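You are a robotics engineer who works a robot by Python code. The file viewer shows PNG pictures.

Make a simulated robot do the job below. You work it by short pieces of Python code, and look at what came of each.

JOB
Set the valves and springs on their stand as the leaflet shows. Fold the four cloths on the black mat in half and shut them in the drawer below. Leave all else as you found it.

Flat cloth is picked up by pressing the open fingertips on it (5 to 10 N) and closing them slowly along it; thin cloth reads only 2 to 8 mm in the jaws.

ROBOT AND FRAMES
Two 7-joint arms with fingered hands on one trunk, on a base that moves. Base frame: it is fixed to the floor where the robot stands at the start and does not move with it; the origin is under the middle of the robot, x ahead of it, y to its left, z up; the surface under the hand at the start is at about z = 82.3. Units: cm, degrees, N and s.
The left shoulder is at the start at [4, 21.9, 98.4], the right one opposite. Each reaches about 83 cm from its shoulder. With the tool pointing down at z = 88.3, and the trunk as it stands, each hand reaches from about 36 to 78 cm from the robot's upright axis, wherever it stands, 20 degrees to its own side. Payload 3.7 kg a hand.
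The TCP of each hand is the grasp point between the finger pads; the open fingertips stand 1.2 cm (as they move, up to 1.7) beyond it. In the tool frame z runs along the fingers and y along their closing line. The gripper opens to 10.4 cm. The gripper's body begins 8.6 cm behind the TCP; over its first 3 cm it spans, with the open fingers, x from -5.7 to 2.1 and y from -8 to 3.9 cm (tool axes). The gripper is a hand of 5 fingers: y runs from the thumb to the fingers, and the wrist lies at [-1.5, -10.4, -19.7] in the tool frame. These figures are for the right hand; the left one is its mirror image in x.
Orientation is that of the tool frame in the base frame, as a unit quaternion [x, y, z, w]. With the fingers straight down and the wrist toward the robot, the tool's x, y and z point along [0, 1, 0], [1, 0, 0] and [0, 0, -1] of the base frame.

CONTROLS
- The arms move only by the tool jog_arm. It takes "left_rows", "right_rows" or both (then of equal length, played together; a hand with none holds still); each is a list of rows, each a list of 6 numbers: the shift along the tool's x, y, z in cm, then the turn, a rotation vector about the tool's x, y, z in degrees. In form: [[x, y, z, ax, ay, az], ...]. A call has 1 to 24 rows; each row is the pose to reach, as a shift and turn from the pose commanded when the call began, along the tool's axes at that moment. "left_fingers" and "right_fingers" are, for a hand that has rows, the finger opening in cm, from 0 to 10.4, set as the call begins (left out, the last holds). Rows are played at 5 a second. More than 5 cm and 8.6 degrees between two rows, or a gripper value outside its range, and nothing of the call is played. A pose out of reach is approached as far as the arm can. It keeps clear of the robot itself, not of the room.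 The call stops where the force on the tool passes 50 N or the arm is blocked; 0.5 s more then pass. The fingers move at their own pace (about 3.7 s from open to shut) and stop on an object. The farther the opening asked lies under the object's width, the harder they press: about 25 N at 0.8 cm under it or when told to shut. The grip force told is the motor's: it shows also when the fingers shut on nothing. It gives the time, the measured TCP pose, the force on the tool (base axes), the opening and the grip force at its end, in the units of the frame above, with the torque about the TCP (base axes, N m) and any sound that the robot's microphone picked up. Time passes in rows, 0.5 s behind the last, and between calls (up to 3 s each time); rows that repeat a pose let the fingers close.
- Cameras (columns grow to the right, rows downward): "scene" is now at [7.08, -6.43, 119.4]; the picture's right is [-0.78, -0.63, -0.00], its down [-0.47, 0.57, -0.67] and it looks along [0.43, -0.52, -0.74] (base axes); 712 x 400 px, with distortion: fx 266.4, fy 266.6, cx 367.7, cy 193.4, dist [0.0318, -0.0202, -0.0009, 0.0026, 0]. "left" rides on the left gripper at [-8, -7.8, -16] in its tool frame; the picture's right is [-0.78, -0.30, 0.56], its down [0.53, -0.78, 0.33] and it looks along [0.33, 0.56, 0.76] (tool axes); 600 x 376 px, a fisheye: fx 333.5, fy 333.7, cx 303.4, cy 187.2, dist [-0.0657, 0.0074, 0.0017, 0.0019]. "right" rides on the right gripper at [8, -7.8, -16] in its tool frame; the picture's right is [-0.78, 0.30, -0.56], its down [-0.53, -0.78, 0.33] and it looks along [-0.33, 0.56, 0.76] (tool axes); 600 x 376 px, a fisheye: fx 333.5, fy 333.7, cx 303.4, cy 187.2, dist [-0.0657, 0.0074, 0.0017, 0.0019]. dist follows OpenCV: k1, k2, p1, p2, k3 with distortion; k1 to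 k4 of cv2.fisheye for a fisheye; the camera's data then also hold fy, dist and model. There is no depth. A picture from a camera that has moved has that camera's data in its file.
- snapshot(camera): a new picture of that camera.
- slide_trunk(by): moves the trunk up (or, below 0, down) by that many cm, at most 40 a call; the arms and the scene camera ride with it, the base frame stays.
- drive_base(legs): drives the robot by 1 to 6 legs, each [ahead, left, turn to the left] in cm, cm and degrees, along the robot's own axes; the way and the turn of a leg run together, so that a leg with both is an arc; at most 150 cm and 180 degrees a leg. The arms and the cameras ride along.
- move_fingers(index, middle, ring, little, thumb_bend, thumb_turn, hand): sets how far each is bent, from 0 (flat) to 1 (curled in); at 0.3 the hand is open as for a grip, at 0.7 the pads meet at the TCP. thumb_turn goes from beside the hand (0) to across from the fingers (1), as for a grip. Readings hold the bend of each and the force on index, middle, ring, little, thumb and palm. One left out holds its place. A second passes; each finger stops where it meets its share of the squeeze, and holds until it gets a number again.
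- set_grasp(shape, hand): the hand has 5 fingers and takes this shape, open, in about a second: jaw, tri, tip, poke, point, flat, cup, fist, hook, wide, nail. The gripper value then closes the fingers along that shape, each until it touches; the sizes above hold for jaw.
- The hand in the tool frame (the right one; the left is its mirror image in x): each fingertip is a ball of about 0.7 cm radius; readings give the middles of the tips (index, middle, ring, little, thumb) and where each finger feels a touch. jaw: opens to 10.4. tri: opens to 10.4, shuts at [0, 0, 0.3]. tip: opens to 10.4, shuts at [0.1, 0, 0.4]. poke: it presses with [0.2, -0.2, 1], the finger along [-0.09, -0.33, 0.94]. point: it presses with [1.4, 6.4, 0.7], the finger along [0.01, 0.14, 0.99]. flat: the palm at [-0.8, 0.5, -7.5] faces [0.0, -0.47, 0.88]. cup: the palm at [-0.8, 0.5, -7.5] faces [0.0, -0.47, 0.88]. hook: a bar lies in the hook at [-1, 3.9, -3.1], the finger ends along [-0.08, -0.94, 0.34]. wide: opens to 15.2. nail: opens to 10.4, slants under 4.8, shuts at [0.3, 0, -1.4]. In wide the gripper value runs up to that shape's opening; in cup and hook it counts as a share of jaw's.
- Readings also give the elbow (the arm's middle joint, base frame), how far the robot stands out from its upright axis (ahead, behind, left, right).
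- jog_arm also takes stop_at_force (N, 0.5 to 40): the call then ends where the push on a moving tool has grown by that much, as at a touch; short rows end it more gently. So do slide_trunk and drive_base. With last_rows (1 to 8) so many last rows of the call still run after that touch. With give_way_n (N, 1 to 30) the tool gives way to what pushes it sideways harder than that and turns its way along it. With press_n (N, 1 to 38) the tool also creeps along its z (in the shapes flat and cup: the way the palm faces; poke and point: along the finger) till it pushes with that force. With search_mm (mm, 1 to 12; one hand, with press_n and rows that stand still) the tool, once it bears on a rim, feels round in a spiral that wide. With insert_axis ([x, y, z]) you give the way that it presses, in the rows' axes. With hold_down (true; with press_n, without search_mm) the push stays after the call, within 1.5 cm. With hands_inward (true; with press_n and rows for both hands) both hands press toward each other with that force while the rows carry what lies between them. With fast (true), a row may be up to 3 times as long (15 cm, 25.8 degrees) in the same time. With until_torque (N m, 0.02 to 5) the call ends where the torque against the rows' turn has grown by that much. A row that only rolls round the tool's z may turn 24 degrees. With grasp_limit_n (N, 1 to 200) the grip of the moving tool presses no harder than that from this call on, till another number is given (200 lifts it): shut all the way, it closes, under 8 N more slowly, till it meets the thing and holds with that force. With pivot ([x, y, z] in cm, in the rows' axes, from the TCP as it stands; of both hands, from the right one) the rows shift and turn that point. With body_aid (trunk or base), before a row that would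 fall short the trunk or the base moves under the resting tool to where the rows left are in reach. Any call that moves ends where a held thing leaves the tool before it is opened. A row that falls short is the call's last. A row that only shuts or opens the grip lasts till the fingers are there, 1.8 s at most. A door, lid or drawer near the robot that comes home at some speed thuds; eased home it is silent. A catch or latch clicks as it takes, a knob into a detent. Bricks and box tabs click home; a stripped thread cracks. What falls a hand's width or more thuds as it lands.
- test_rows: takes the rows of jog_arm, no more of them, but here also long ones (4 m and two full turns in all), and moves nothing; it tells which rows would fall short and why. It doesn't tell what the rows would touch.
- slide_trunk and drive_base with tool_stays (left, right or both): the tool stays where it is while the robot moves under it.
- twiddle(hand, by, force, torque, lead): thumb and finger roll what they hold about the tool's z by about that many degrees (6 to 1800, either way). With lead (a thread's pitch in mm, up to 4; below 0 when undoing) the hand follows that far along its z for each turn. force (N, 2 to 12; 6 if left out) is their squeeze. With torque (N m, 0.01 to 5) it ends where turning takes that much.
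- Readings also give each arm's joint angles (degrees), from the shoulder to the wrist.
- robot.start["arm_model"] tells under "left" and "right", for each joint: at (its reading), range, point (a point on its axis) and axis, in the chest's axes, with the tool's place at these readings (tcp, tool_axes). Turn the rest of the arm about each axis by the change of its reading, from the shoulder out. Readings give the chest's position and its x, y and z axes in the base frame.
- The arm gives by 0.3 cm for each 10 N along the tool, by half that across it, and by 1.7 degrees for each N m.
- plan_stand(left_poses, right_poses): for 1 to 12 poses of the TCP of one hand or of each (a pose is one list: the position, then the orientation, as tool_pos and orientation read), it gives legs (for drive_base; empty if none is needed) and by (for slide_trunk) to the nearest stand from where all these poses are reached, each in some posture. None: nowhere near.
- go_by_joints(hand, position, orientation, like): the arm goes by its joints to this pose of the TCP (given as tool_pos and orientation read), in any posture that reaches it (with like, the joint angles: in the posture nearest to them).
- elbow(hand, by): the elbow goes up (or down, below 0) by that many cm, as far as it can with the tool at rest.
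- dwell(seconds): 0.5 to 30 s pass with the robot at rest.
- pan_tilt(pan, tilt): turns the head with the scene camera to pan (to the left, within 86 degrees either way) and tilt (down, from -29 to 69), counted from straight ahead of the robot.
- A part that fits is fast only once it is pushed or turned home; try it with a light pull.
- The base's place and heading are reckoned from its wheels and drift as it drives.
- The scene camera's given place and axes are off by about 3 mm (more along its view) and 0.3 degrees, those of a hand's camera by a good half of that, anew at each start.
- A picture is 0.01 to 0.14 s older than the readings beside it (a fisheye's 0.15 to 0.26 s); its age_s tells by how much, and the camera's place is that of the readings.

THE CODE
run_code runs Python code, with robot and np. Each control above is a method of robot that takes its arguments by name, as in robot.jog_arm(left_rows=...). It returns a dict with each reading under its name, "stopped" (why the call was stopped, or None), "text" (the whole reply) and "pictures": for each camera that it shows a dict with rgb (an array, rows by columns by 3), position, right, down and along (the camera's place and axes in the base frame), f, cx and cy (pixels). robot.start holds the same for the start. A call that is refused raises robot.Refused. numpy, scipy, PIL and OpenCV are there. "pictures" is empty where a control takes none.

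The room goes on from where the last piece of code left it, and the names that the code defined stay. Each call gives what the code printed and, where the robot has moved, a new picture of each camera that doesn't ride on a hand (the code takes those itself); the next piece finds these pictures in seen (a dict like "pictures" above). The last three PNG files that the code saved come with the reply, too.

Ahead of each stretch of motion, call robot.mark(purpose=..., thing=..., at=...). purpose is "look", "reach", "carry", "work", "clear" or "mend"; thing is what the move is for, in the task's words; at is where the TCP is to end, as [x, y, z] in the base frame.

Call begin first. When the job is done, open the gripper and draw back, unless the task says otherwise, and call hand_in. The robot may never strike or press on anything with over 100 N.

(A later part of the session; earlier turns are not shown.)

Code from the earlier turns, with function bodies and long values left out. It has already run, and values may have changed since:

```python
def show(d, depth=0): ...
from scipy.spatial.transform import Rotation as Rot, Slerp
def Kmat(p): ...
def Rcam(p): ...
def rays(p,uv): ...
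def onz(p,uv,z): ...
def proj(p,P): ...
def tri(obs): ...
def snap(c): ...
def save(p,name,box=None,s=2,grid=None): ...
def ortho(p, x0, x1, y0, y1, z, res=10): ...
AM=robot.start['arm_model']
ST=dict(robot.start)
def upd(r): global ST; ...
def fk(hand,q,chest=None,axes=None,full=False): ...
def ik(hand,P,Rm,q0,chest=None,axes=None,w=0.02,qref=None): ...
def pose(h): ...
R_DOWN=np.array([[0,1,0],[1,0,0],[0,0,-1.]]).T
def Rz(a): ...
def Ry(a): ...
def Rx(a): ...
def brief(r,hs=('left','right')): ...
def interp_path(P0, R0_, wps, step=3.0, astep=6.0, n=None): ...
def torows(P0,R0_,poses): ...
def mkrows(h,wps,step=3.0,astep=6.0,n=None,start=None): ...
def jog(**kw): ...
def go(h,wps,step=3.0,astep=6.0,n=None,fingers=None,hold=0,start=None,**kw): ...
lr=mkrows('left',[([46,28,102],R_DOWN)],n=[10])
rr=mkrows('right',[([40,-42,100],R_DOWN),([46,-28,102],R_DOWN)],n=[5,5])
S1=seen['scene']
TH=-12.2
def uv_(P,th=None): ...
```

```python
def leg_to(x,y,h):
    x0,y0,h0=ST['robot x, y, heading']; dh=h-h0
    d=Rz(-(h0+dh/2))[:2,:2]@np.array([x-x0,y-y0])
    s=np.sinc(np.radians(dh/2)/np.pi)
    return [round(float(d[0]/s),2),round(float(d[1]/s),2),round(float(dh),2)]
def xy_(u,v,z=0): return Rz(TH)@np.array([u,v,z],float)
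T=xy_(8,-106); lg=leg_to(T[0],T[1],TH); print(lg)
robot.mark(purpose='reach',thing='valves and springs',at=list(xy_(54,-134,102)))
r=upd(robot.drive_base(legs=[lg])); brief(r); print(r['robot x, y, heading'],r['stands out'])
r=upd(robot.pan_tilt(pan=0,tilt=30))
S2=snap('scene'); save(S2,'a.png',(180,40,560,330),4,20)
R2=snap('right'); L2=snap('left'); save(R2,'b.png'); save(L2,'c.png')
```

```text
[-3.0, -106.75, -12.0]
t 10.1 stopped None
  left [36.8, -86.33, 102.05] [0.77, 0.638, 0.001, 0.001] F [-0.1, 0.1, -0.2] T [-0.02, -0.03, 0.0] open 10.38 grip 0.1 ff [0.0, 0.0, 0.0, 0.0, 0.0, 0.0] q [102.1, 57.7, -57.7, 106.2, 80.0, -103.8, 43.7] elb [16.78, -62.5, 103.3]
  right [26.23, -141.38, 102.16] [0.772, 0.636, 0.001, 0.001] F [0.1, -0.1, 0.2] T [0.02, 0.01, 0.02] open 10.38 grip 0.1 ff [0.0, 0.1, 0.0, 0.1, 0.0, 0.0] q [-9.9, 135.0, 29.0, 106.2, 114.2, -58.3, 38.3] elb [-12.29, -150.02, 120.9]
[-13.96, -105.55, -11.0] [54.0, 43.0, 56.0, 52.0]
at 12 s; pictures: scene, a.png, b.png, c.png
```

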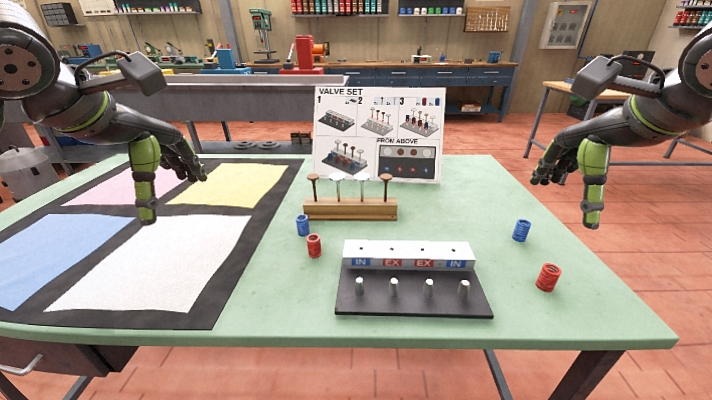

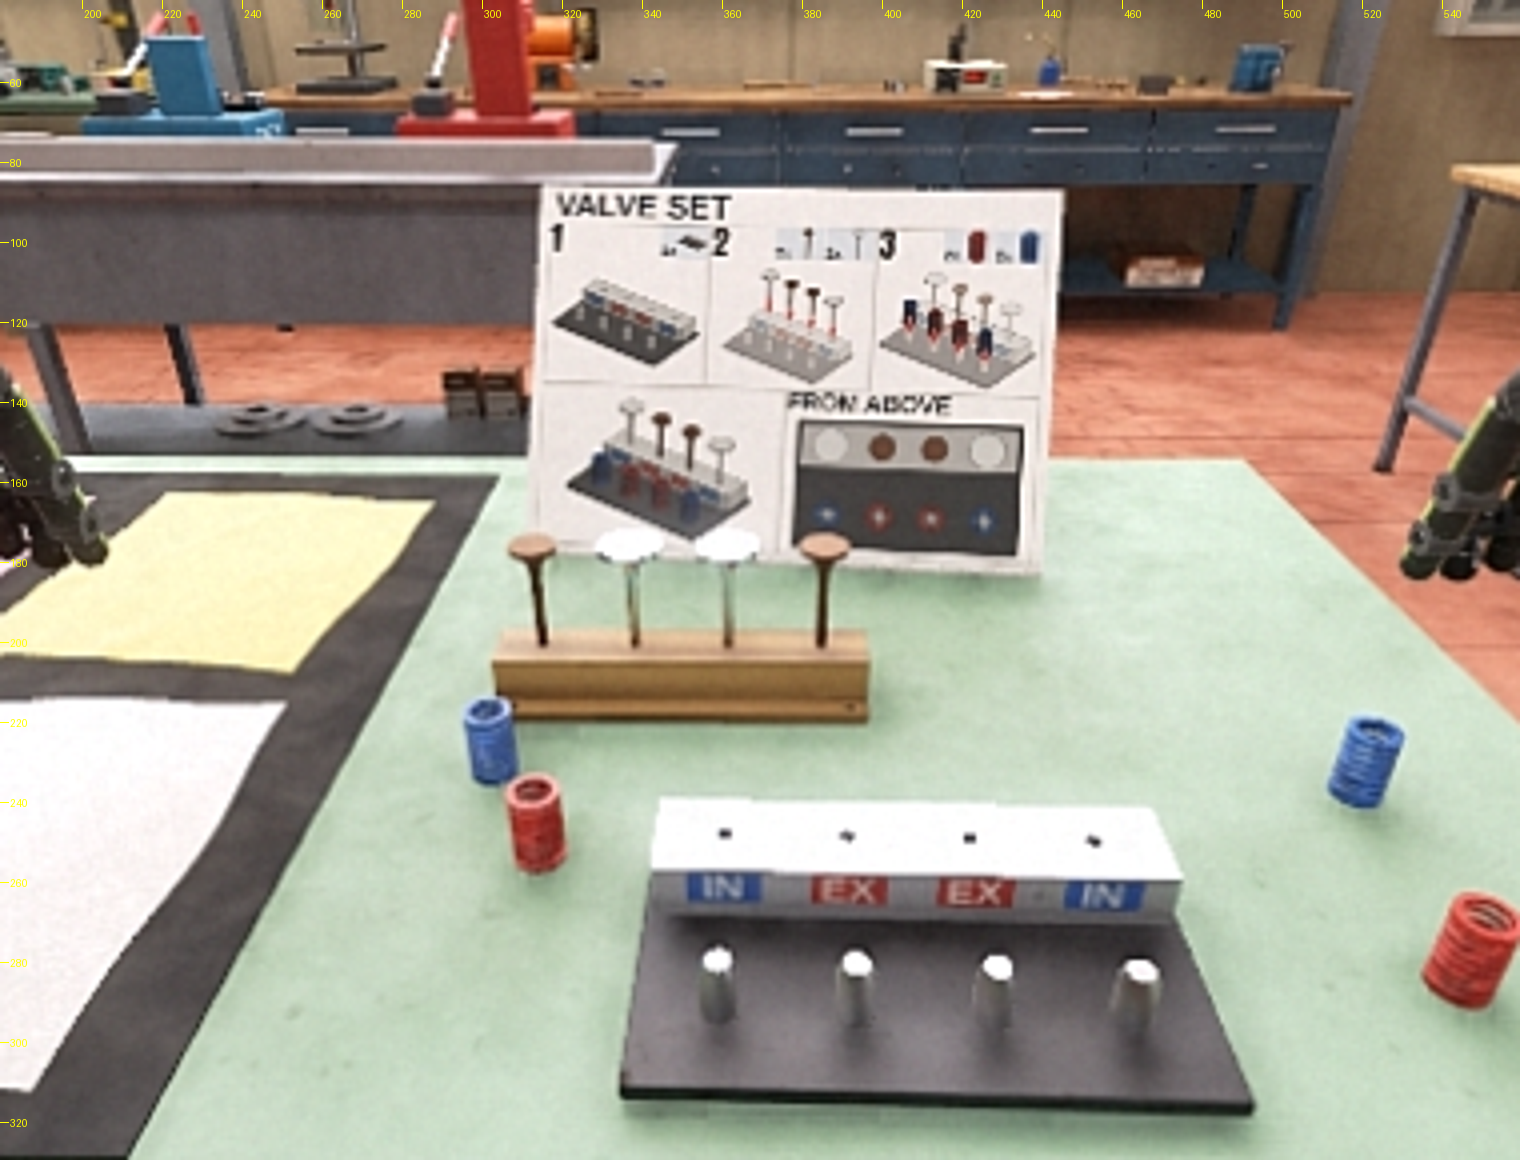

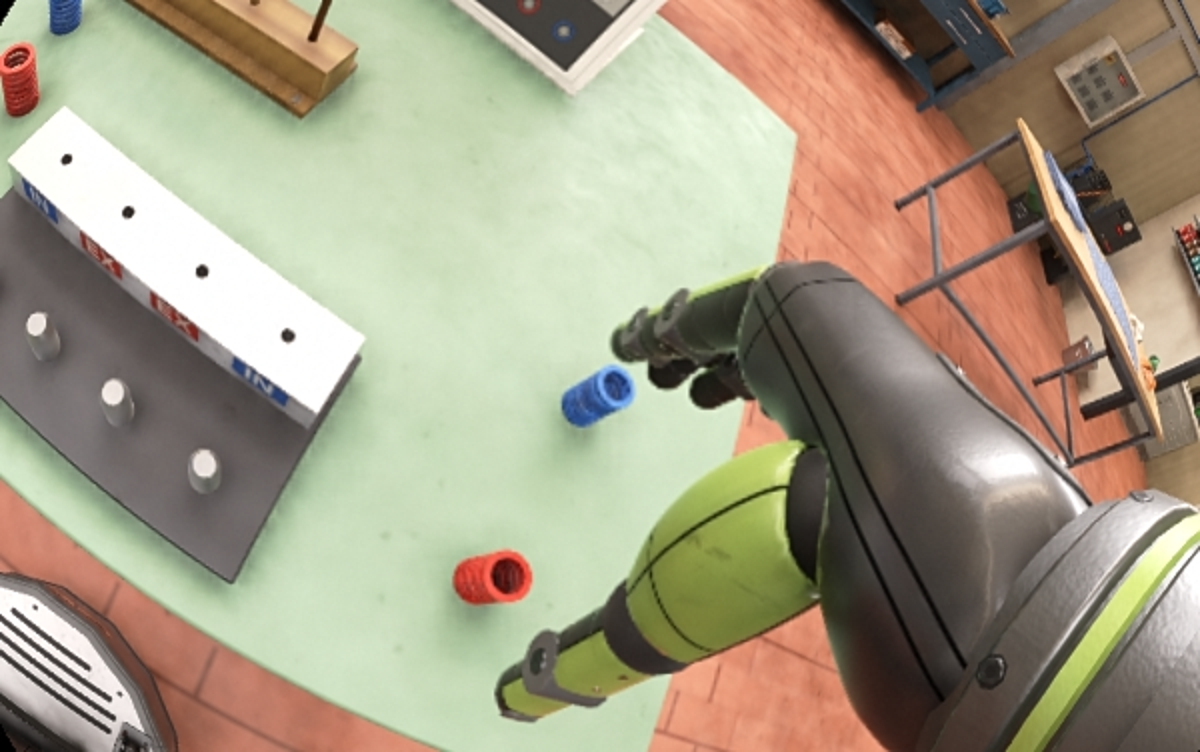

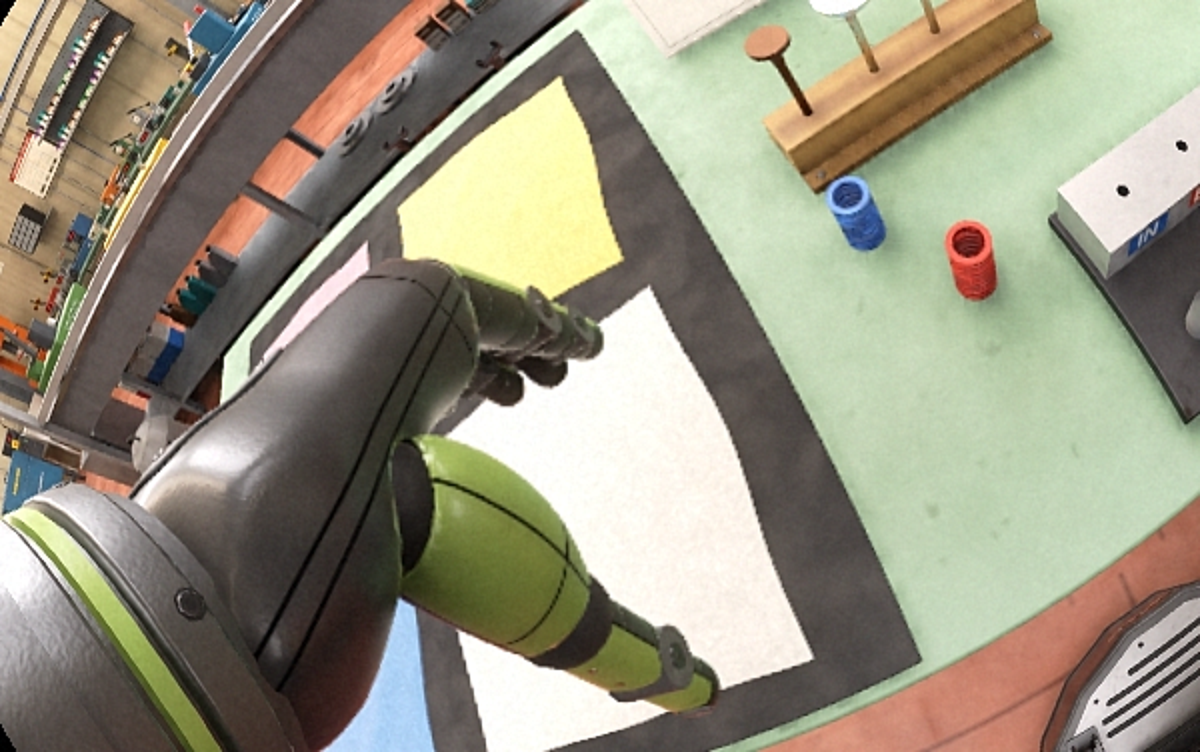

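```python
acc=np.mean([snap('scene')['rgb'].astype(float) for i in range(8)],0).astype(np.uint8)
S2['rgb']=acc
save(S2,'a.png',(305,82,455,190),10,10)
save(S2,'b.png',(290,165,500,325),7,10)
save(R2,'c.png',(0,0,330,320),4,20)
```

```text
at 12 s; pictures: a.png, b.png, c.png
```

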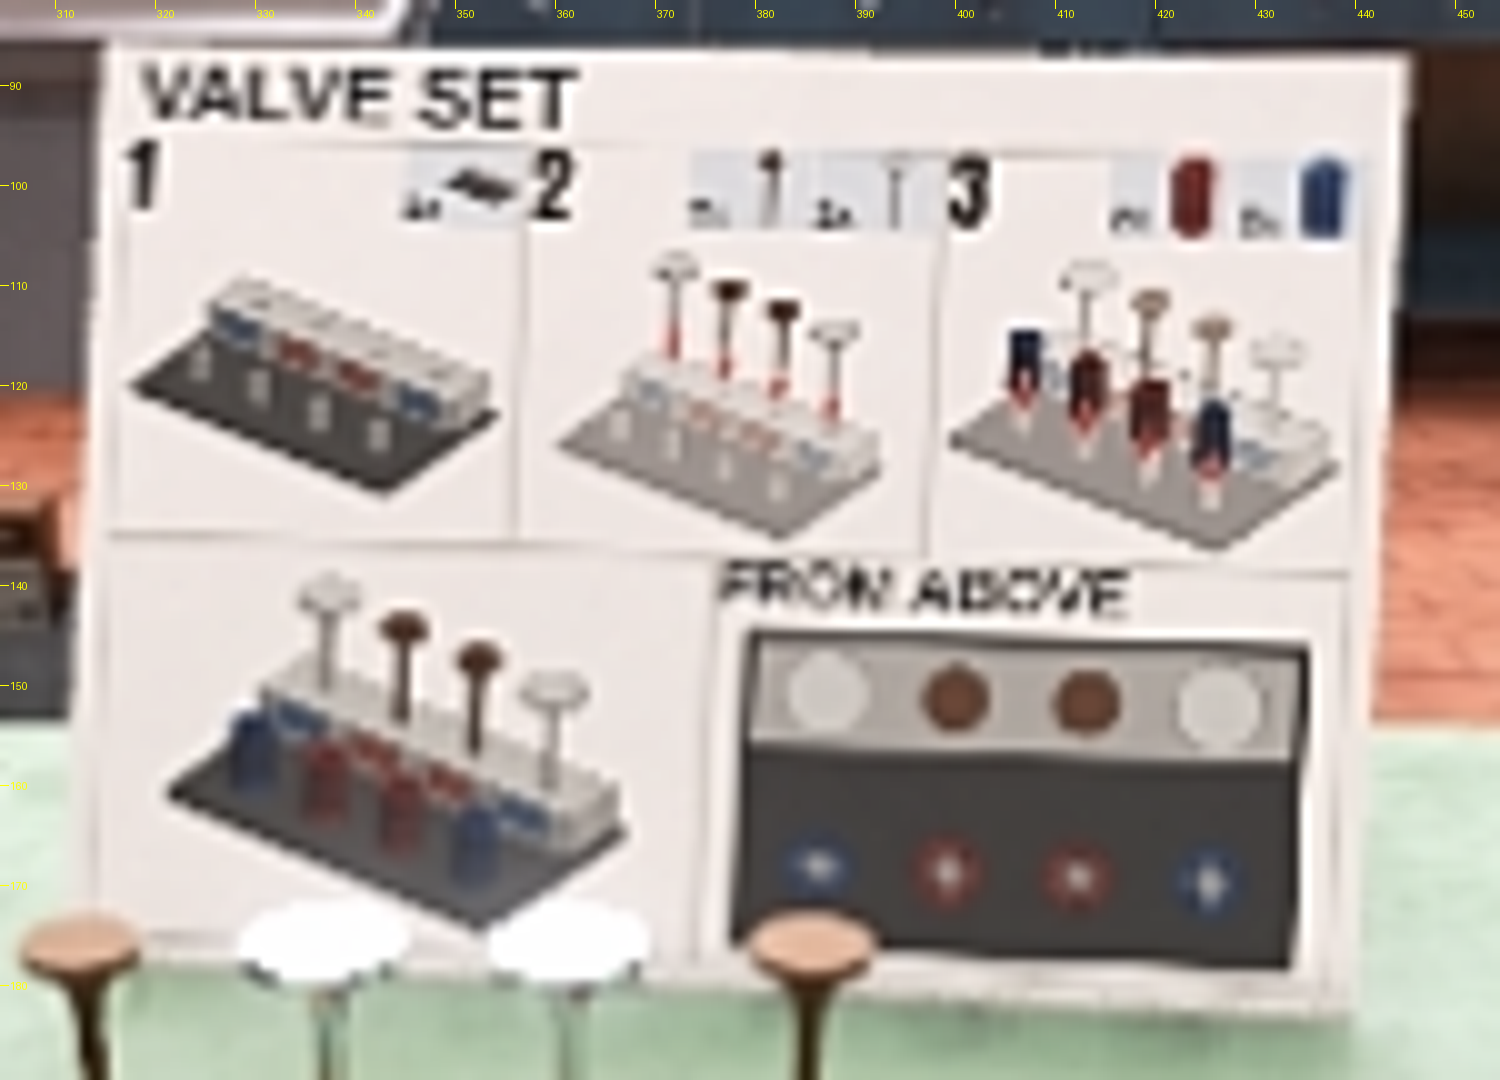

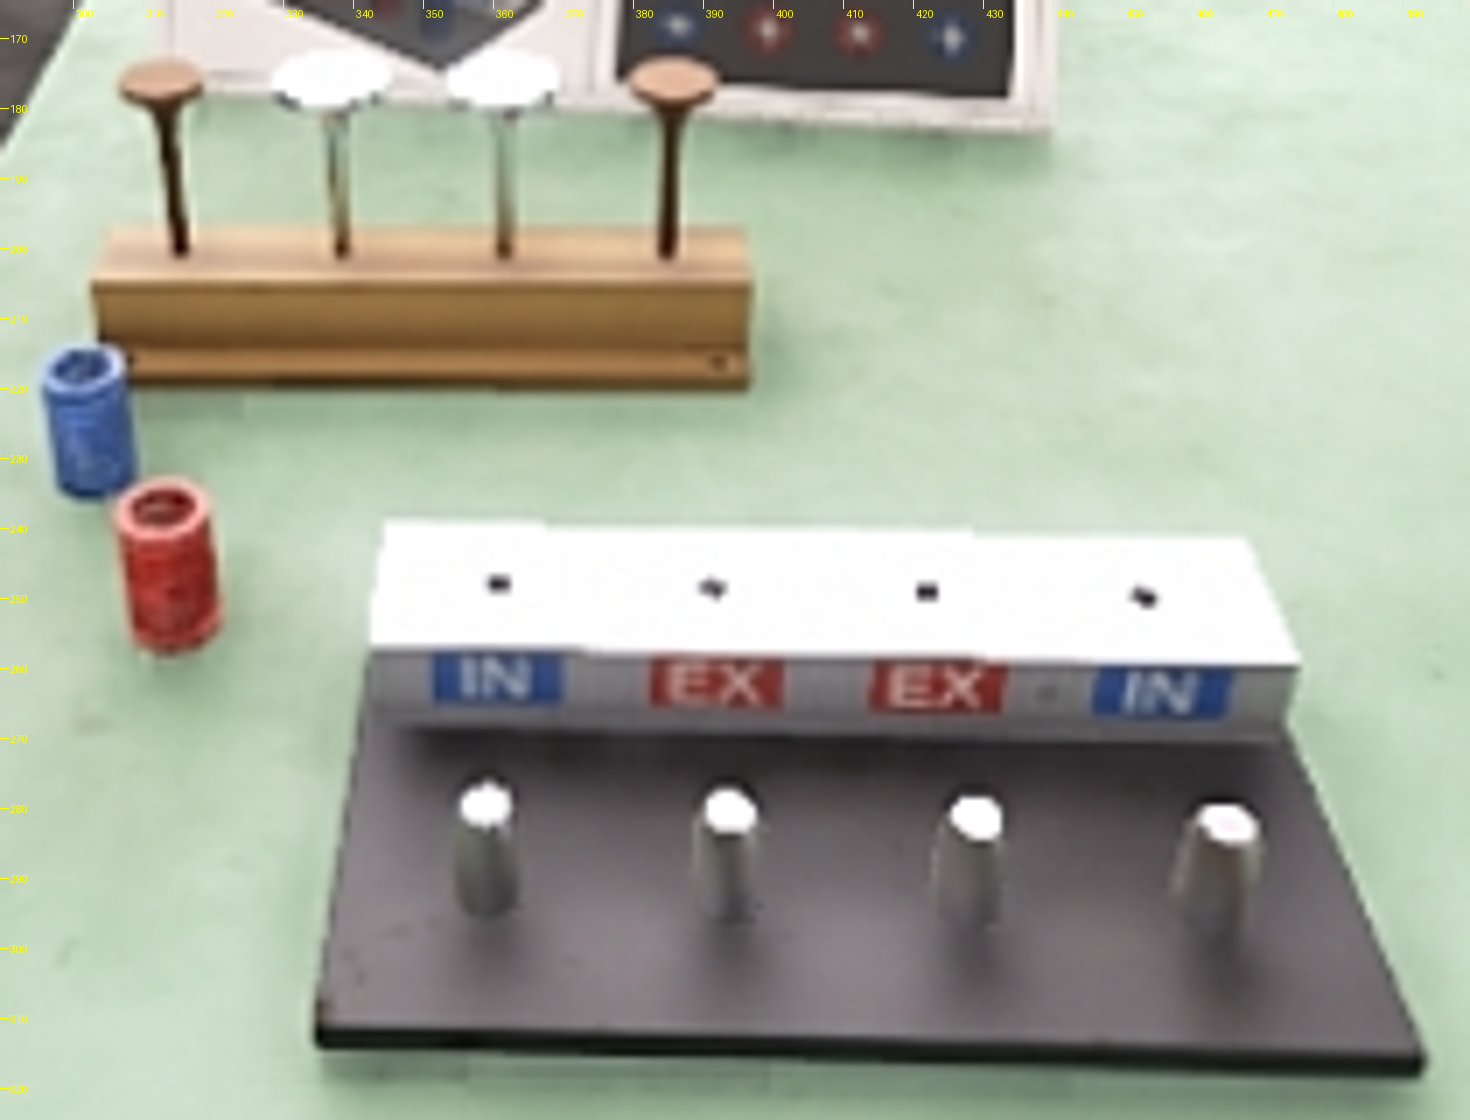

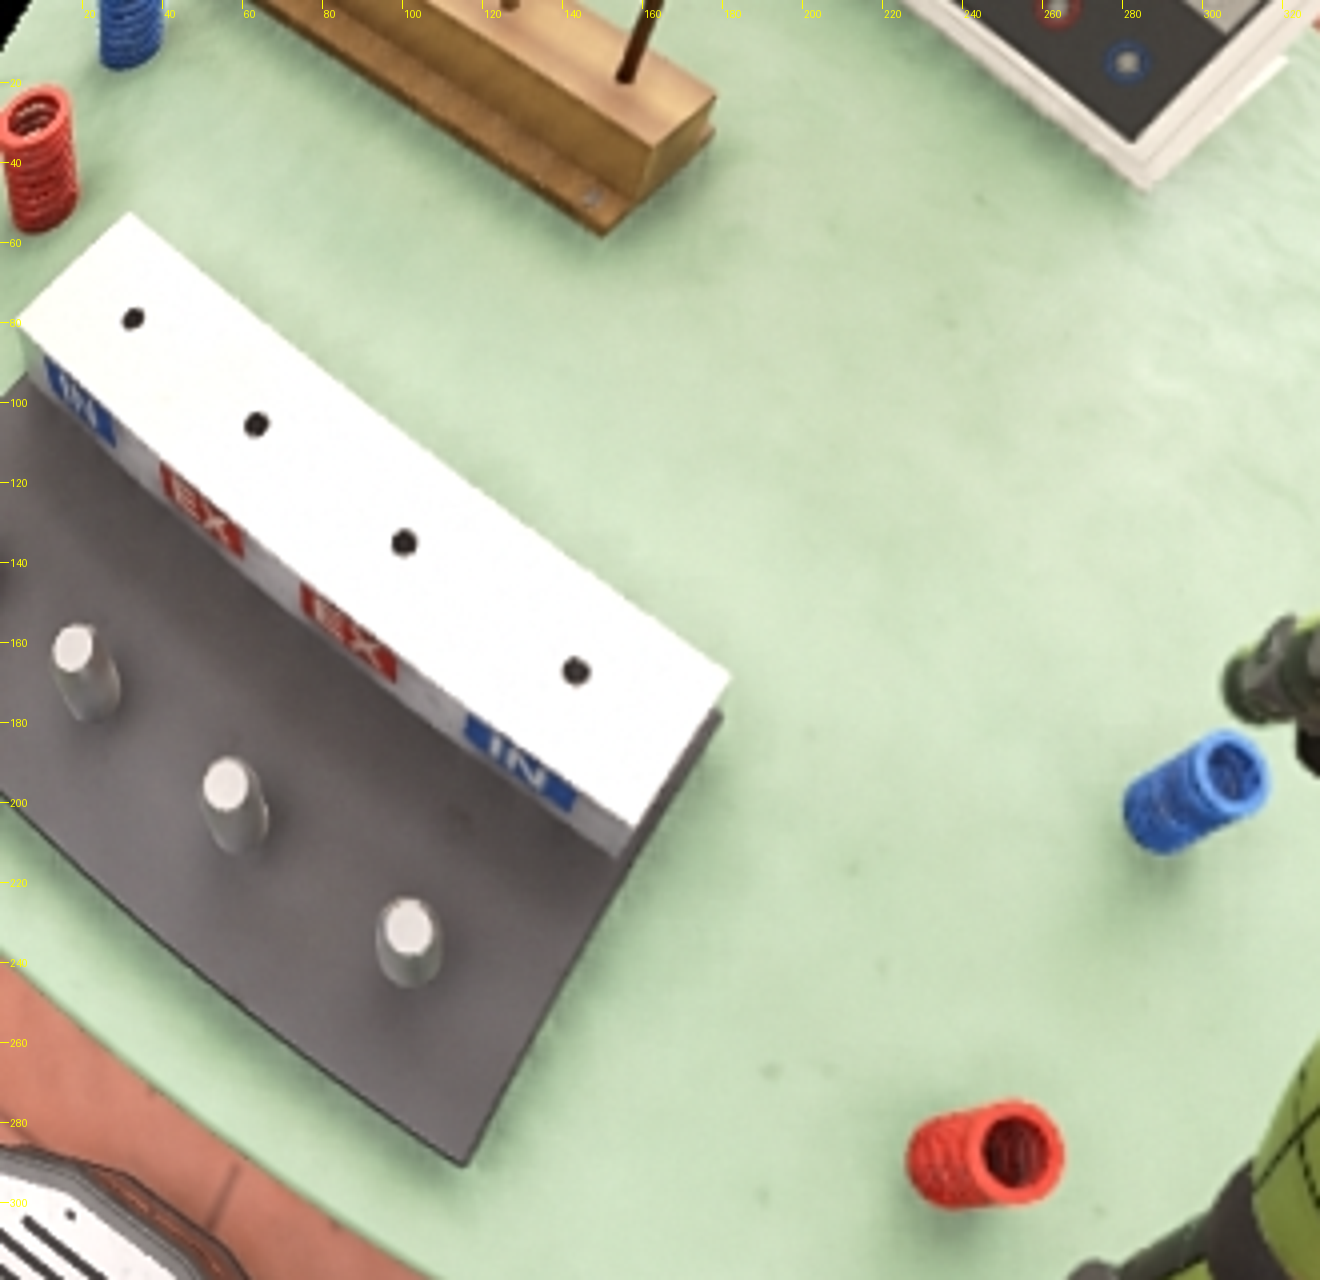

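```python
def avg(c,n=6):
    ps=[snap(c) for i in range(n)]; p=dict(ps[-1]); p['rgb']=np.mean([q['rgb'].astype(float) for q in ps],0).round().astype(np.uint8); return p
R2=avg('right'); L2=avg('left')
def blob(p,uv,r=6,dark=True):
    u,v=int(round(uv[0])),int(round(uv[1])); g=p['rgb'][v-r:v+r+1,u-r:u+r+1].astype(float).mean(2)
    bg=np.median(np.r_[g[0],g[-1],g[:,0],g[:,-1]]); w=(bg-g) if dark else (g-bg)
    w=np.clip(w-0.15*w.max(),0,None); V,U=np.mgrid[v-r:v+r+1,u-r:u+r+1]
    return np.array([(w*U).sum()/w.sum(),(w*V).sum()/w.sum()])
hs=[blob(S2,q,4) for q in [(360,247),(391,248),(421,248),(452,249)]]
hr=[blob(R2,q,6) for q in [(33,79),(63,105),(100,135),(143,167)]]
hl=[blob(L2,q,6) for q in [(561,95),(591,73)]]
TH=-11.0
for i in range(4):
    X,e=tri([(S2,hs[i]),(R2,hr[i])]); print('hole SR',i,X,uv_(X),e)
    if i<2:
        X,e=tri([(S2,hs[i]),(L2,hl[i])]); print('hole SL',i,X,uv_(X),e)
        X,e=tri([(R2,hr[i]),(L2,hl[i])]); print('hole RL',i,X,uv_(X),e)
for a,b in [((393.3,279.8),(18,161)),((428.5,281),(56,195)),((464.4,281.7),(101.5,230.7))]:
    X,e=tri([(S2,a),(R2,b)]); print('peg',X,uv_(X),e)
save(L2,'a.png',(350,0,600,170),6,10)
save(S2,'b.png',(500,205,580,305),8,10)
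```

```text
hole SR 0 [  38.1  -113.67   85.98] [  59.09 -104.31   85.98] [array([-1.1, -1.6]), array([0. , 3.3])]
hole SL 0 [  38.   -113.86   85.59] [  59.03 -104.52   85.59] [array([-0.1,  0.1]), array([ 0. , -0.2])]
hole RL 0 [  38.05 -113.52   86.25] [  59.01 -104.18   86.25] [array([-1.3,  1.9]), array([-1.2, -2. ])]
hole SR 1 [  36.77 -119.63   85.98] [  58.92 -110.42   85.98] [array([-1.3, -1.6]), array([0.2, 3.7])]
hole SL 1 [  36.74 -119.89   85.48] [  58.94 -110.67   85.48] [array([-0.1,  0.2]), array([ 0. , -0.4])]
hole RL 1 [  36.79 -119.4    86.15] [  58.89 -110.19   86.15] [array([-1.3,  2. ]), array([-1.2, -1.9])]
hole SR 2 [  35.51 -125.56   85.94] [  58.81 -116.48   85.94] [array([-1.5, -1.5]), array([0.5, 3.8])]
hole SR 3 [  34.27 -131.55   85.79] [  58.74 -122.6    85.79] [array([-1.7, -1.4]), array([0.8, 3.9])]
peg [  28.97 -117.84   85.89] [  50.92 -110.15   85.89] [array([-1.4, -1.5]), array([0.5, 3.3])]
peg [  27.69 -123.76   85.78] [  50.79 -116.2    85.78] [array([-1.7, -1.5]), array([0.8, 3.6])]
peg [  26.39 -129.73   85.77] [  50.66 -122.31   85.77] [array([-2. , -1.3]), array([1.2, 3.7])]
at 12 s; pictures: a.png, b.png
```

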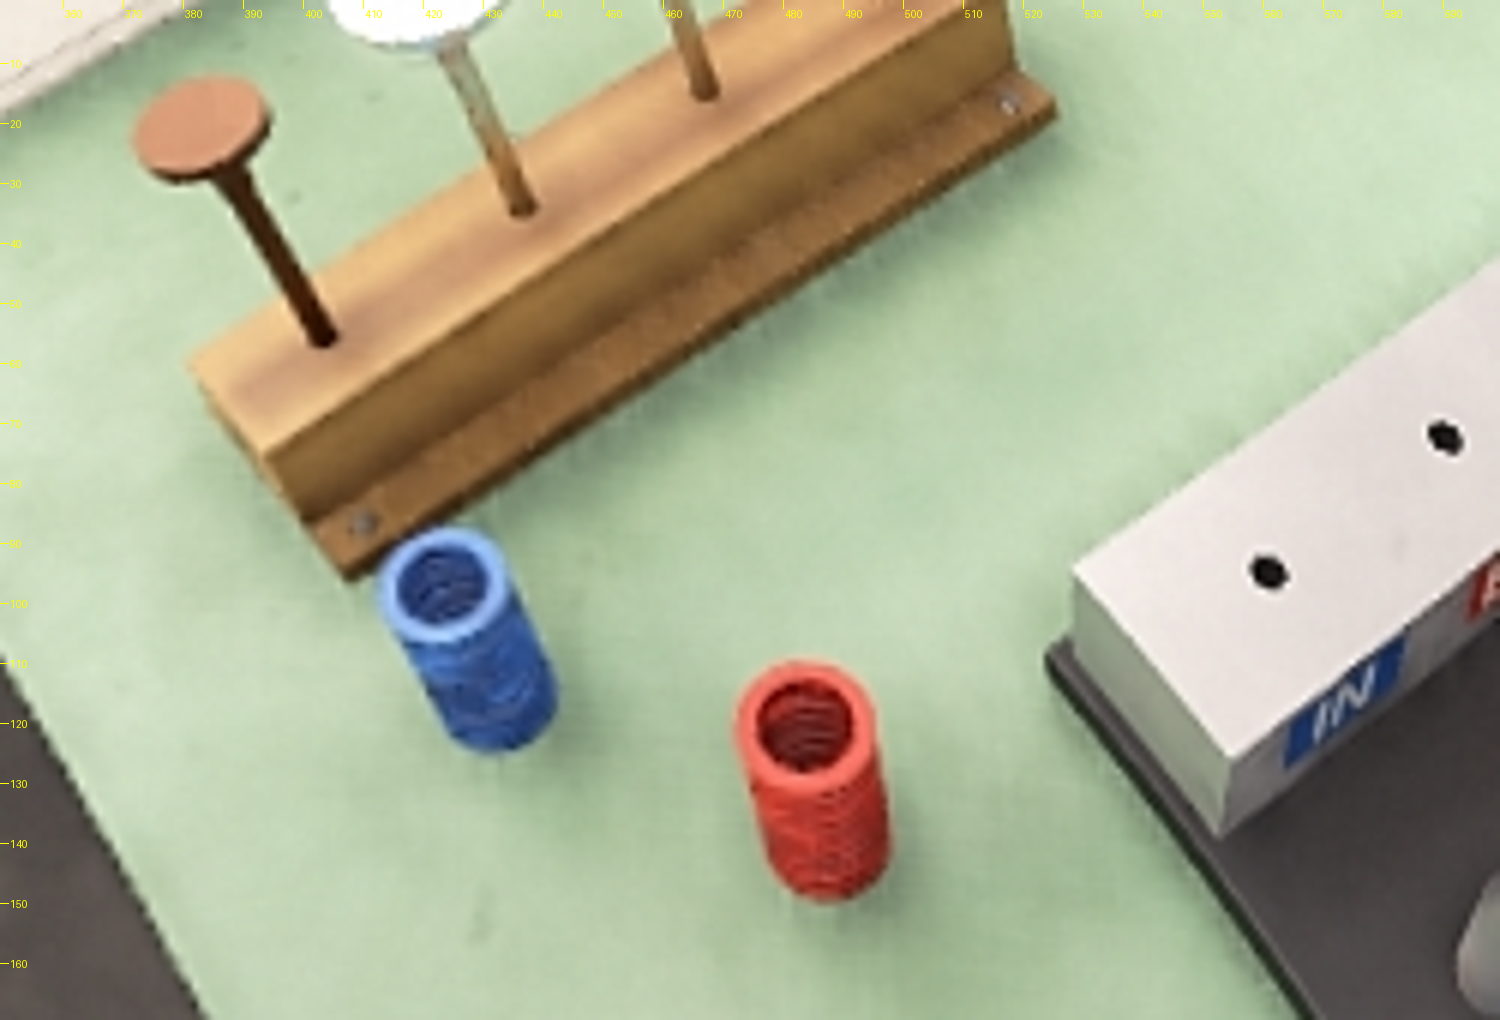

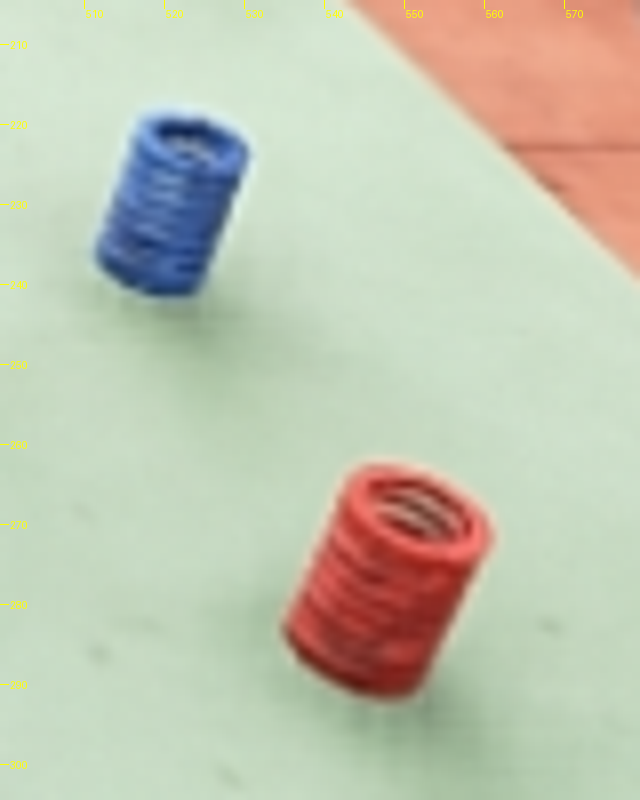

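```python
def T2(name,*obs):
    X,e=tri(list(obs)); print(name,X,uv_(X),e); return X
V0=T2('v0 head',(S2,(312.3,175.6)),(L2,(383.3,20.5)))
T2('v0 foot',(S2,(314.8,200.2)),(L2,(403.2,56)))
T2('v1 foot',(S2,(337.9,200.4)),(L2,(436.5,34.3)))
T2('v2 foot',(S2,(361.1,200.6)),(L2,(467,15)))
T2('v3 foot',(S2,(384.3,200.7)),(R2,(155.5,18.7)))
for k,q in enumerate([(312.3,175.6),(336.5,175.4),(361.0,175.4),(385.4,175.8)]):
    X=onz(S2,q,V0[2])[0]; print(k,X,uv_(X))
print('brown dia',np.linalg.norm(np.diff(onz(S2,[(379,176),(391.8,176)],V0[2]),axis=0)),'silver',np.linalg.norm(np.diff(onz(S2,[(352.8,175.7),(369.2,175.7)],V0[2]),axis=0)))
BL=T2('blueL',(S2,(301.3,216.8)),(L2,(423.3,96.7)))
RL=T2('redL',(S2,(312.6,236.8)),(L2,(483.7,120.3)))
BR=T2('blueR',(S2,(522.8,222.4)),(R2,(307.5,192.7)))
RR=T2('redR',(S2,(551.6,268.4)),(R2,(253,287.3)))
print('red od',np.linalg.norm(np.diff(onz(L2,[(472,120),(495.3,120)],RL[2]),axis=0)),'id',np.linalg.norm(np.diff(onz(L2,[(475.5,120),(491.5,120)],RL[2]),axis=0)))
print('blue od',np.linalg.norm(np.diff(onz(L2,[(412.3,97),(434.2,97)],BL[2]),axis=0)),'id',np.linalg.norm(np.diff(onz(L2,[(415.7,97),(430.8,97)],BL[2]),axis=0)))
print('hole d',np.linalg.norm(np.diff(onz(R2,[(139.8,167.3),(146.9,167.3)],85.8),axis=0)))
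print('stem d',np.linalg.norm(np.diff(onz(L2,[(400.5,56),(405.8,55)],86.3),axis=0)))
print('peg top',np.linalg.norm(np.diff(onz(R2,[(95.5,231),(107.3,231)],85.8),axis=0)),'peg',np.linalg.norm(np.diff(onz(R2,[(93,236),(109.7,236)],84.5),axis=0)))
T2('plate',(S2,(492,315)),(R2,(115,290)))
T2('rack corner',(S2,(396.2,219.7)),(R2,(150,58.3)))
T2('rack corner',(S2,(396.2,219.7)),(L2,(525.3,19)))
T2('leaf',(S2,(439.5,183)),(R2,(286,47)))
for q in [(0,322),(210,330),(400,343),(677,345),(490,154)]: print(uv_(onz(S2,q,82.3)[0]))
print(uv_([*ST['robot x, y, heading'][:2],0]))
```

```text
v0 head [  58.16 -105.16   92.82] [ 77.16 -92.13  92.82] [array([-0.2,  0.4]), array([-0.1, -0.9])]
v0 foot [  58.3  -105.07   85.65] [ 77.28 -92.02  85.65] [array([-0.2,  0.3]), array([ 0. , -0.6])]
v1 foot [  57.19 -111.     85.56] [ 77.31 -98.05  85.56] [array([-0.2,  0.3]), array([-0. , -0.7])]
v2 foot [  56.18 -116.98   85.38] [  77.46 -104.11   85.38] [array([-0.2,  0.4]), array([-0.1, -0.8])]
v3 foot [  55.25 -122.86   85.77] [  77.68 -110.06   85.77] [array([-0.7, -1.4]), array([-0.4,  2.7])]
0 [  58.38 -105.22   92.82] [ 77.38 -92.14  92.82]
1 [  57.36 -111.12   92.82] [ 77.51 -98.14  92.82]
2 [  56.2  -117.11   92.82] [  77.52 -104.23   92.82]
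3 [  54.83 -123.01   92.82] [  77.29 -110.28   92.82]
brown dia 3.1632772189109257 silver 4.069629156059333
blueL [  50.77 -101.86   86.03] [ 69.28 -90.3   86.03] [array([-0.1,  0.1]), array([ 0. , -0.3])]
redL [  42.9  -104.37   86.  ] [ 62.02 -94.27  86.  ] [array([-0.1,  0.1]), array([ 0. , -0.2])]
blueR [  40.19 -151.68   85.38] [  68.39 -141.22   85.38] [array([-1.5, -0.6]), array([0.9, 2.3])]
redR [  26.33 -146.72   85.65] [  53.84 -139.     85.65] [array([-2.2, -0.6]), array([1.6, 2.6])]
red od 2.771461837069519 id 1.9025839887791127
blue od 2.8527237239893024 id 1.9663322438752162
hole d 0.7988889506199823
stem d 0.7715134740836738
peg top 1.25581571471536 peg 1.8427772505929316
plate [  21.69 -132.73   82.44] [  46.62 -126.15   82.44] [array([-2. , -1.1]), array([1.3, 2.9])]
rack corner [  51.33 -125.12   82.09] [  74.26 -113.03   82.09] [array([-0.9, -1.3]), array([-0.1,  2.7])]
rack corner [  51.19 -125.25   81.58] [  74.14 -113.18   81.58] [array([-0.3,  0.6]), array([-0.1, -1.2])]
leaf [  67.82 -144.23   82.43] [  94.09 -128.64   82.43] [array([-0.8, -1.3]), array([-0.4,  2.5])]
[ 43.71 -44.46  82.3 ]
[ 43.72 -81.06  82.3 ]
[  41.69 -110.78   82.3 ]
[  41.25 -152.16   82.3 ]
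[ 118.11 -154.31   82.3 ]
[   6.43 -106.28    0.  ]
at 12 s; pictures: none, as the robot has not moved
```

```python
def Rt(yaw=0,lean=0,roll=0):
    # tool down, yaw relative to the table frame; lean>0: fingers point ahead
    return Rz(TH+yaw)@Ry(-lean)@Rx(roll)@R_DOWN
def pq(P,R): return [float(x) for x in np.r_[P,Rot.from_matrix(R).as_quat()]]
LP=[pq(xy_(77.4,-92.1,92.6),Rt()),pq(xy_(77.4,-98.1,98),Rt()),pq(xy_(59,-110.5,98),Rt()),pq(xy_(50.8,-110.2,86),Rt()),pq(xy_(50.8,-110.2,93),Rt())]
RP=[pq(xy_(77.4,-110.3,92.6),Rt()),pq(xy_(77.4,-104.2,98),Rt()),pq(xy_(59,-116.5,98),Rt()),pq(xy_(50.8,-116.2,86),Rt()),pq(xy_(54,-139,85),Rt())]
print(robot.plan_stand(left_poses=LP,right_poses=RP)['text'])
def scan(h,P,R,chest,axes=None):
    # all postures for a pose: best joint margin
    best=[]
    rg=np.array(AM[h]['range'])
    for q0 in ([102,57,-57,106,80,-103,43],[-10,135,29,106,114,-58,38],[60,40,-30,70,70,-70,30],[60,80,-30,70,90,-70,30]):
        q,e=ik(h,P,R,np.array(q0,float),chest,axes)
        best.append((round(e,2),np.round(q)))
    return best
for du,dz in [(0,0),(0,10),(6,10),(8,14)]:
    ch=np.array(ST['chest position'])+xy_(du,0,dz)
    print('du,dz',du,dz)
    for h,PP in(('left',LP),('right',RP)):
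        for p in PP:
            b=scan(h,np.array(p[:3]),Rot.from_quat(p[3:]).as_matrix(),ch)
            print('  ',h,uv_(p[:3]),b[2][0],b[2][1],b[1][0],b[1][1])
```

```text
legs: [[15.0, -7.5, 0.0]]
by: 20.0
du,dz 0 0
   left [ 77.4 -92.1  92.6] 0.0 [ 92.  10. -53.  42.  46. -82.  24.] 8.31 [-64. 145.  70.  78.  84. -54.  48.]
   left [ 77.4 -98.1  98. ] 0.01 [103.  -5. -54.  19.  47. -79.  20.] 11.82 [-64. 145.  78.  82.  81. -58.  52.]
   left [  59.  -110.5   98. ] 0.0 [  94.    0.  -57.   80.   49. -111.   61.] 12.07 [-64. 145.  90. 109.  78. -73.  77.]
   left [  50.8 -110.2   86. ] 0.0 [  81.    7.  -68.  107.   48. -113.   82.] 10.22 [-64. 145.  78. 125.  71. -69.  94.]
   left [  50.8 -110.2   93. ] 0.0 [  93.    7.  -66.  103.   59. -113.   82.] 9.96 [-64. 145.  89. 121.  77. -76.  88.]
   right [  77.4 -110.3   92.6] 0.0 [ 96.  -3. -56.  30.  44. -79.  28.] 13.13 [-64. 145.  72.  87.  79. -52.  59.]
   right [  77.4 -104.2   98. ] 1.71 [107. -17. -55.   8.  47. -74.  25.] 17.12 [-64. 145.  79.  89.  77. -54.  61.]
   right [  59.  -116.5   98. ] 0.0 [  88.   24.  -50.   97.   55. -112.   53.] 0.71 [-63. 145.  90.  99.  81. -85.  64.]
   right [  50.8 -116.2   86. ] 0.0 [  72.   32.  -53.  124.   51. -113.   69.] 0.0 [-50. 145.  61. 124.  75. -66.  92.]
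   right [  54. -139.   85.] 0.0 [ 53.  67. -32. 116.  64. -87.  36.] 0.0 [-22. 122.  17. 116.  85. -42.  50.]
du,dz 0 10
   left [ 77.4 -92.1  92.6] 0.0 [ 80.  13. -54.  51.  42. -76.  29.] 9.15 [-64. 145.  56.  84.  80. -41.  58.]
   left [ 77.4 -98.1  98. ] 0.0 [ 88.   4. -56.  42.  43. -79.  31.] 11.65 [-64. 145.  65.  87.  78. -48.  60.]
   left [  59.  -110.5   98. ] 0.0 [  80.    3.  -60.   89.   40. -107.   65.] 11.84 [-64. 145.  76. 114.  71. -63.  85.]
   left [  50.8 -110.2   86. ] 0.0 [  61.    7.  -67.  109.   26. -111.   74.] 12.29 [-64. 145.  62. 128.  59. -58. 103.]
   left [  50.8 -110.2   93. ] 0.0 [  75.    7.  -67.  109.   41. -113.   80.] 10.63 [-64. 145.  73. 126.  67. -66.  97.]
   right [  77.4 -110.3   92.6] 0.0 [ 83.   1. -57.  41.  40. -74.  35.] 14.12 [-64. 145.  60.  92.  73. -42.  68.]
   right [  77.4 -104.2   98. ] 0.01 [ 95. -15. -57.  15.  43. -70.  30.] 17.19 [-64. 145.  67.  93.  74. -46.  69.]
   right [  59.  -116.5   98. ] 0.0 [  74.   27.  -51.  106.   47. -106.   56.] 0.04 [-64. 145.  74. 106.  75. -72.  75.]
   right [  50.8 -116.2   86. ] 0.0 [  53.   32.  -54.  126.   33. -106.   65.] 0.85 [-64. 145.  55. 127.  55. -64. 103.]
   right [  54. -139.   85.] 0.0 [ 38.  69. -36. 117.  54. -72.  40.] 0.0 [-44. 116.  25. 117.  60. -39.  65.]
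du,dz 6 10
   left [ 77.4 -92.1  92.6] 0.0 [ 74.  22. -53.  75.  41. -86.  39.] 5.2 [-64. 145.  58.  90.  77. -48.  63.]
   left [ 77.4 -98.1  98. ] 0.0 [ 82.  13. -55.  69.  42. -90.  41.] 8.06 [-64. 145.  68.  92.  77. -54.  64.]
   left [  59.  -110.5   98. ] 0.0 [  82.    5.  -64.  102.   46. -113.   76.] 10.58 [-64. 145.  80. 121.  72. -69.  90.]
   left [  50.8 -110.2   86. ] 0.0 [  70.    8.  -79.  119.   38. -113.   93.] 11.92 [-64. 145.  64. 135.  58. -63. 109.]
   left [  50.8 -110.2   93. ] 0.0 [  85.    8.  -77.  119.   53. -113.   98.] 10.29 [-64. 145.  77. 134.  68. -71. 103.]
   right [  77.4 -110.3   92.6] 0.0 [ 77.  10. -57.  68.  38. -86.  45.] 10.65 [-64. 145.  62.  97.  72. -47.  73.]
   right [  77.4 -104.2   98. ] 0.0 [ 85.  -0. -59.  57.  40. -88.  46.] 14.03 [-64. 145.  70.  99.  73. -52.  73.]
   right [  59.  -116.5   98. ] 0.0 [  73.   30.  -51.  119.   51. -113.   65.] 0.0 [-50. 145.  62. 119.  79. -66.  86.]
   right [  50.8 -116.2   86. ] 0.0 [  51.   33.  -57.  138.   33. -113.   73.] 0.53 [-64. 145.  57. 138.  53. -72. 112.]
   right [  54. -139.   85.] 0.0 [ 38.  84. -43. 129.  55. -63.  50.] 0.0 [-31. 103.  16. 129.  55. -49.  62.]
du,dz 8 14
   left [ 77.4 -92.1  92.6] 0.0 [ 68.  24. -53.  82.  38. -85.  42.] 4.97 [-64. 145.  53.  94.  72. -44.  70.]
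   left [ 77.4 -98.1  98. ] 0.0 [ 76.  16. -56.  77.  40. -90.  45.] 7.43 [-64. 145.  64.  96.  74. -52.  70.]
   left [  59.  -110.5   98. ] 0.0 [  77.    6.  -67.  107.   43. -113.   80.] 10.73 [-64. 145.  75. 125.  68. -66.  96.]
   left [  50.8 -110.2   86. ] 0.0 [  64.    9.  -83.  121.   30. -113.   95.] 13.29 [-64. 145.  58. 138.  52. -60. 114.]
   left [  50.8 -110.2   93. ] 0.0 [  80.    8.  -82.  122.   49. -113.  102.] 11.14 [-64. 145.  71. 137.  63. -68. 108.]
   right [  77.4 -110.3   92.6] 0.0 [ 71.  12. -58.  76.  34. -86.  49.] 10.57 [-64. 145.  57. 101.  67. -45.  79.]
   right [  77.4 -104.2   98. ] 0.0 [ 79.   3. -59.  67.  37. -89.  50.] 13.58 [-64. 145.  66. 102.  70. -50.  78.]
   right [  59.  -116.5   98. ] 0.0 [  66.   31.  -51.  125.   46. -113.   67.] 0.0 [-53. 145.  59. 125.  71. -65.  94.]
   right [  50.8 -116.2   86. ] 0.0 [  41.   33.  -58.  140.   22. -111.   70.] 2.31 [-64. 145.  48. 142.  43. -68. 119.]
   right [  54. -139.   85.] 0.0 [ 34.  87. -50. 131.  46. -55.  57.] 0.0 [-37.  98.  16. 131.  44. -48.  66.]
at 12 s; pictures: scene
```

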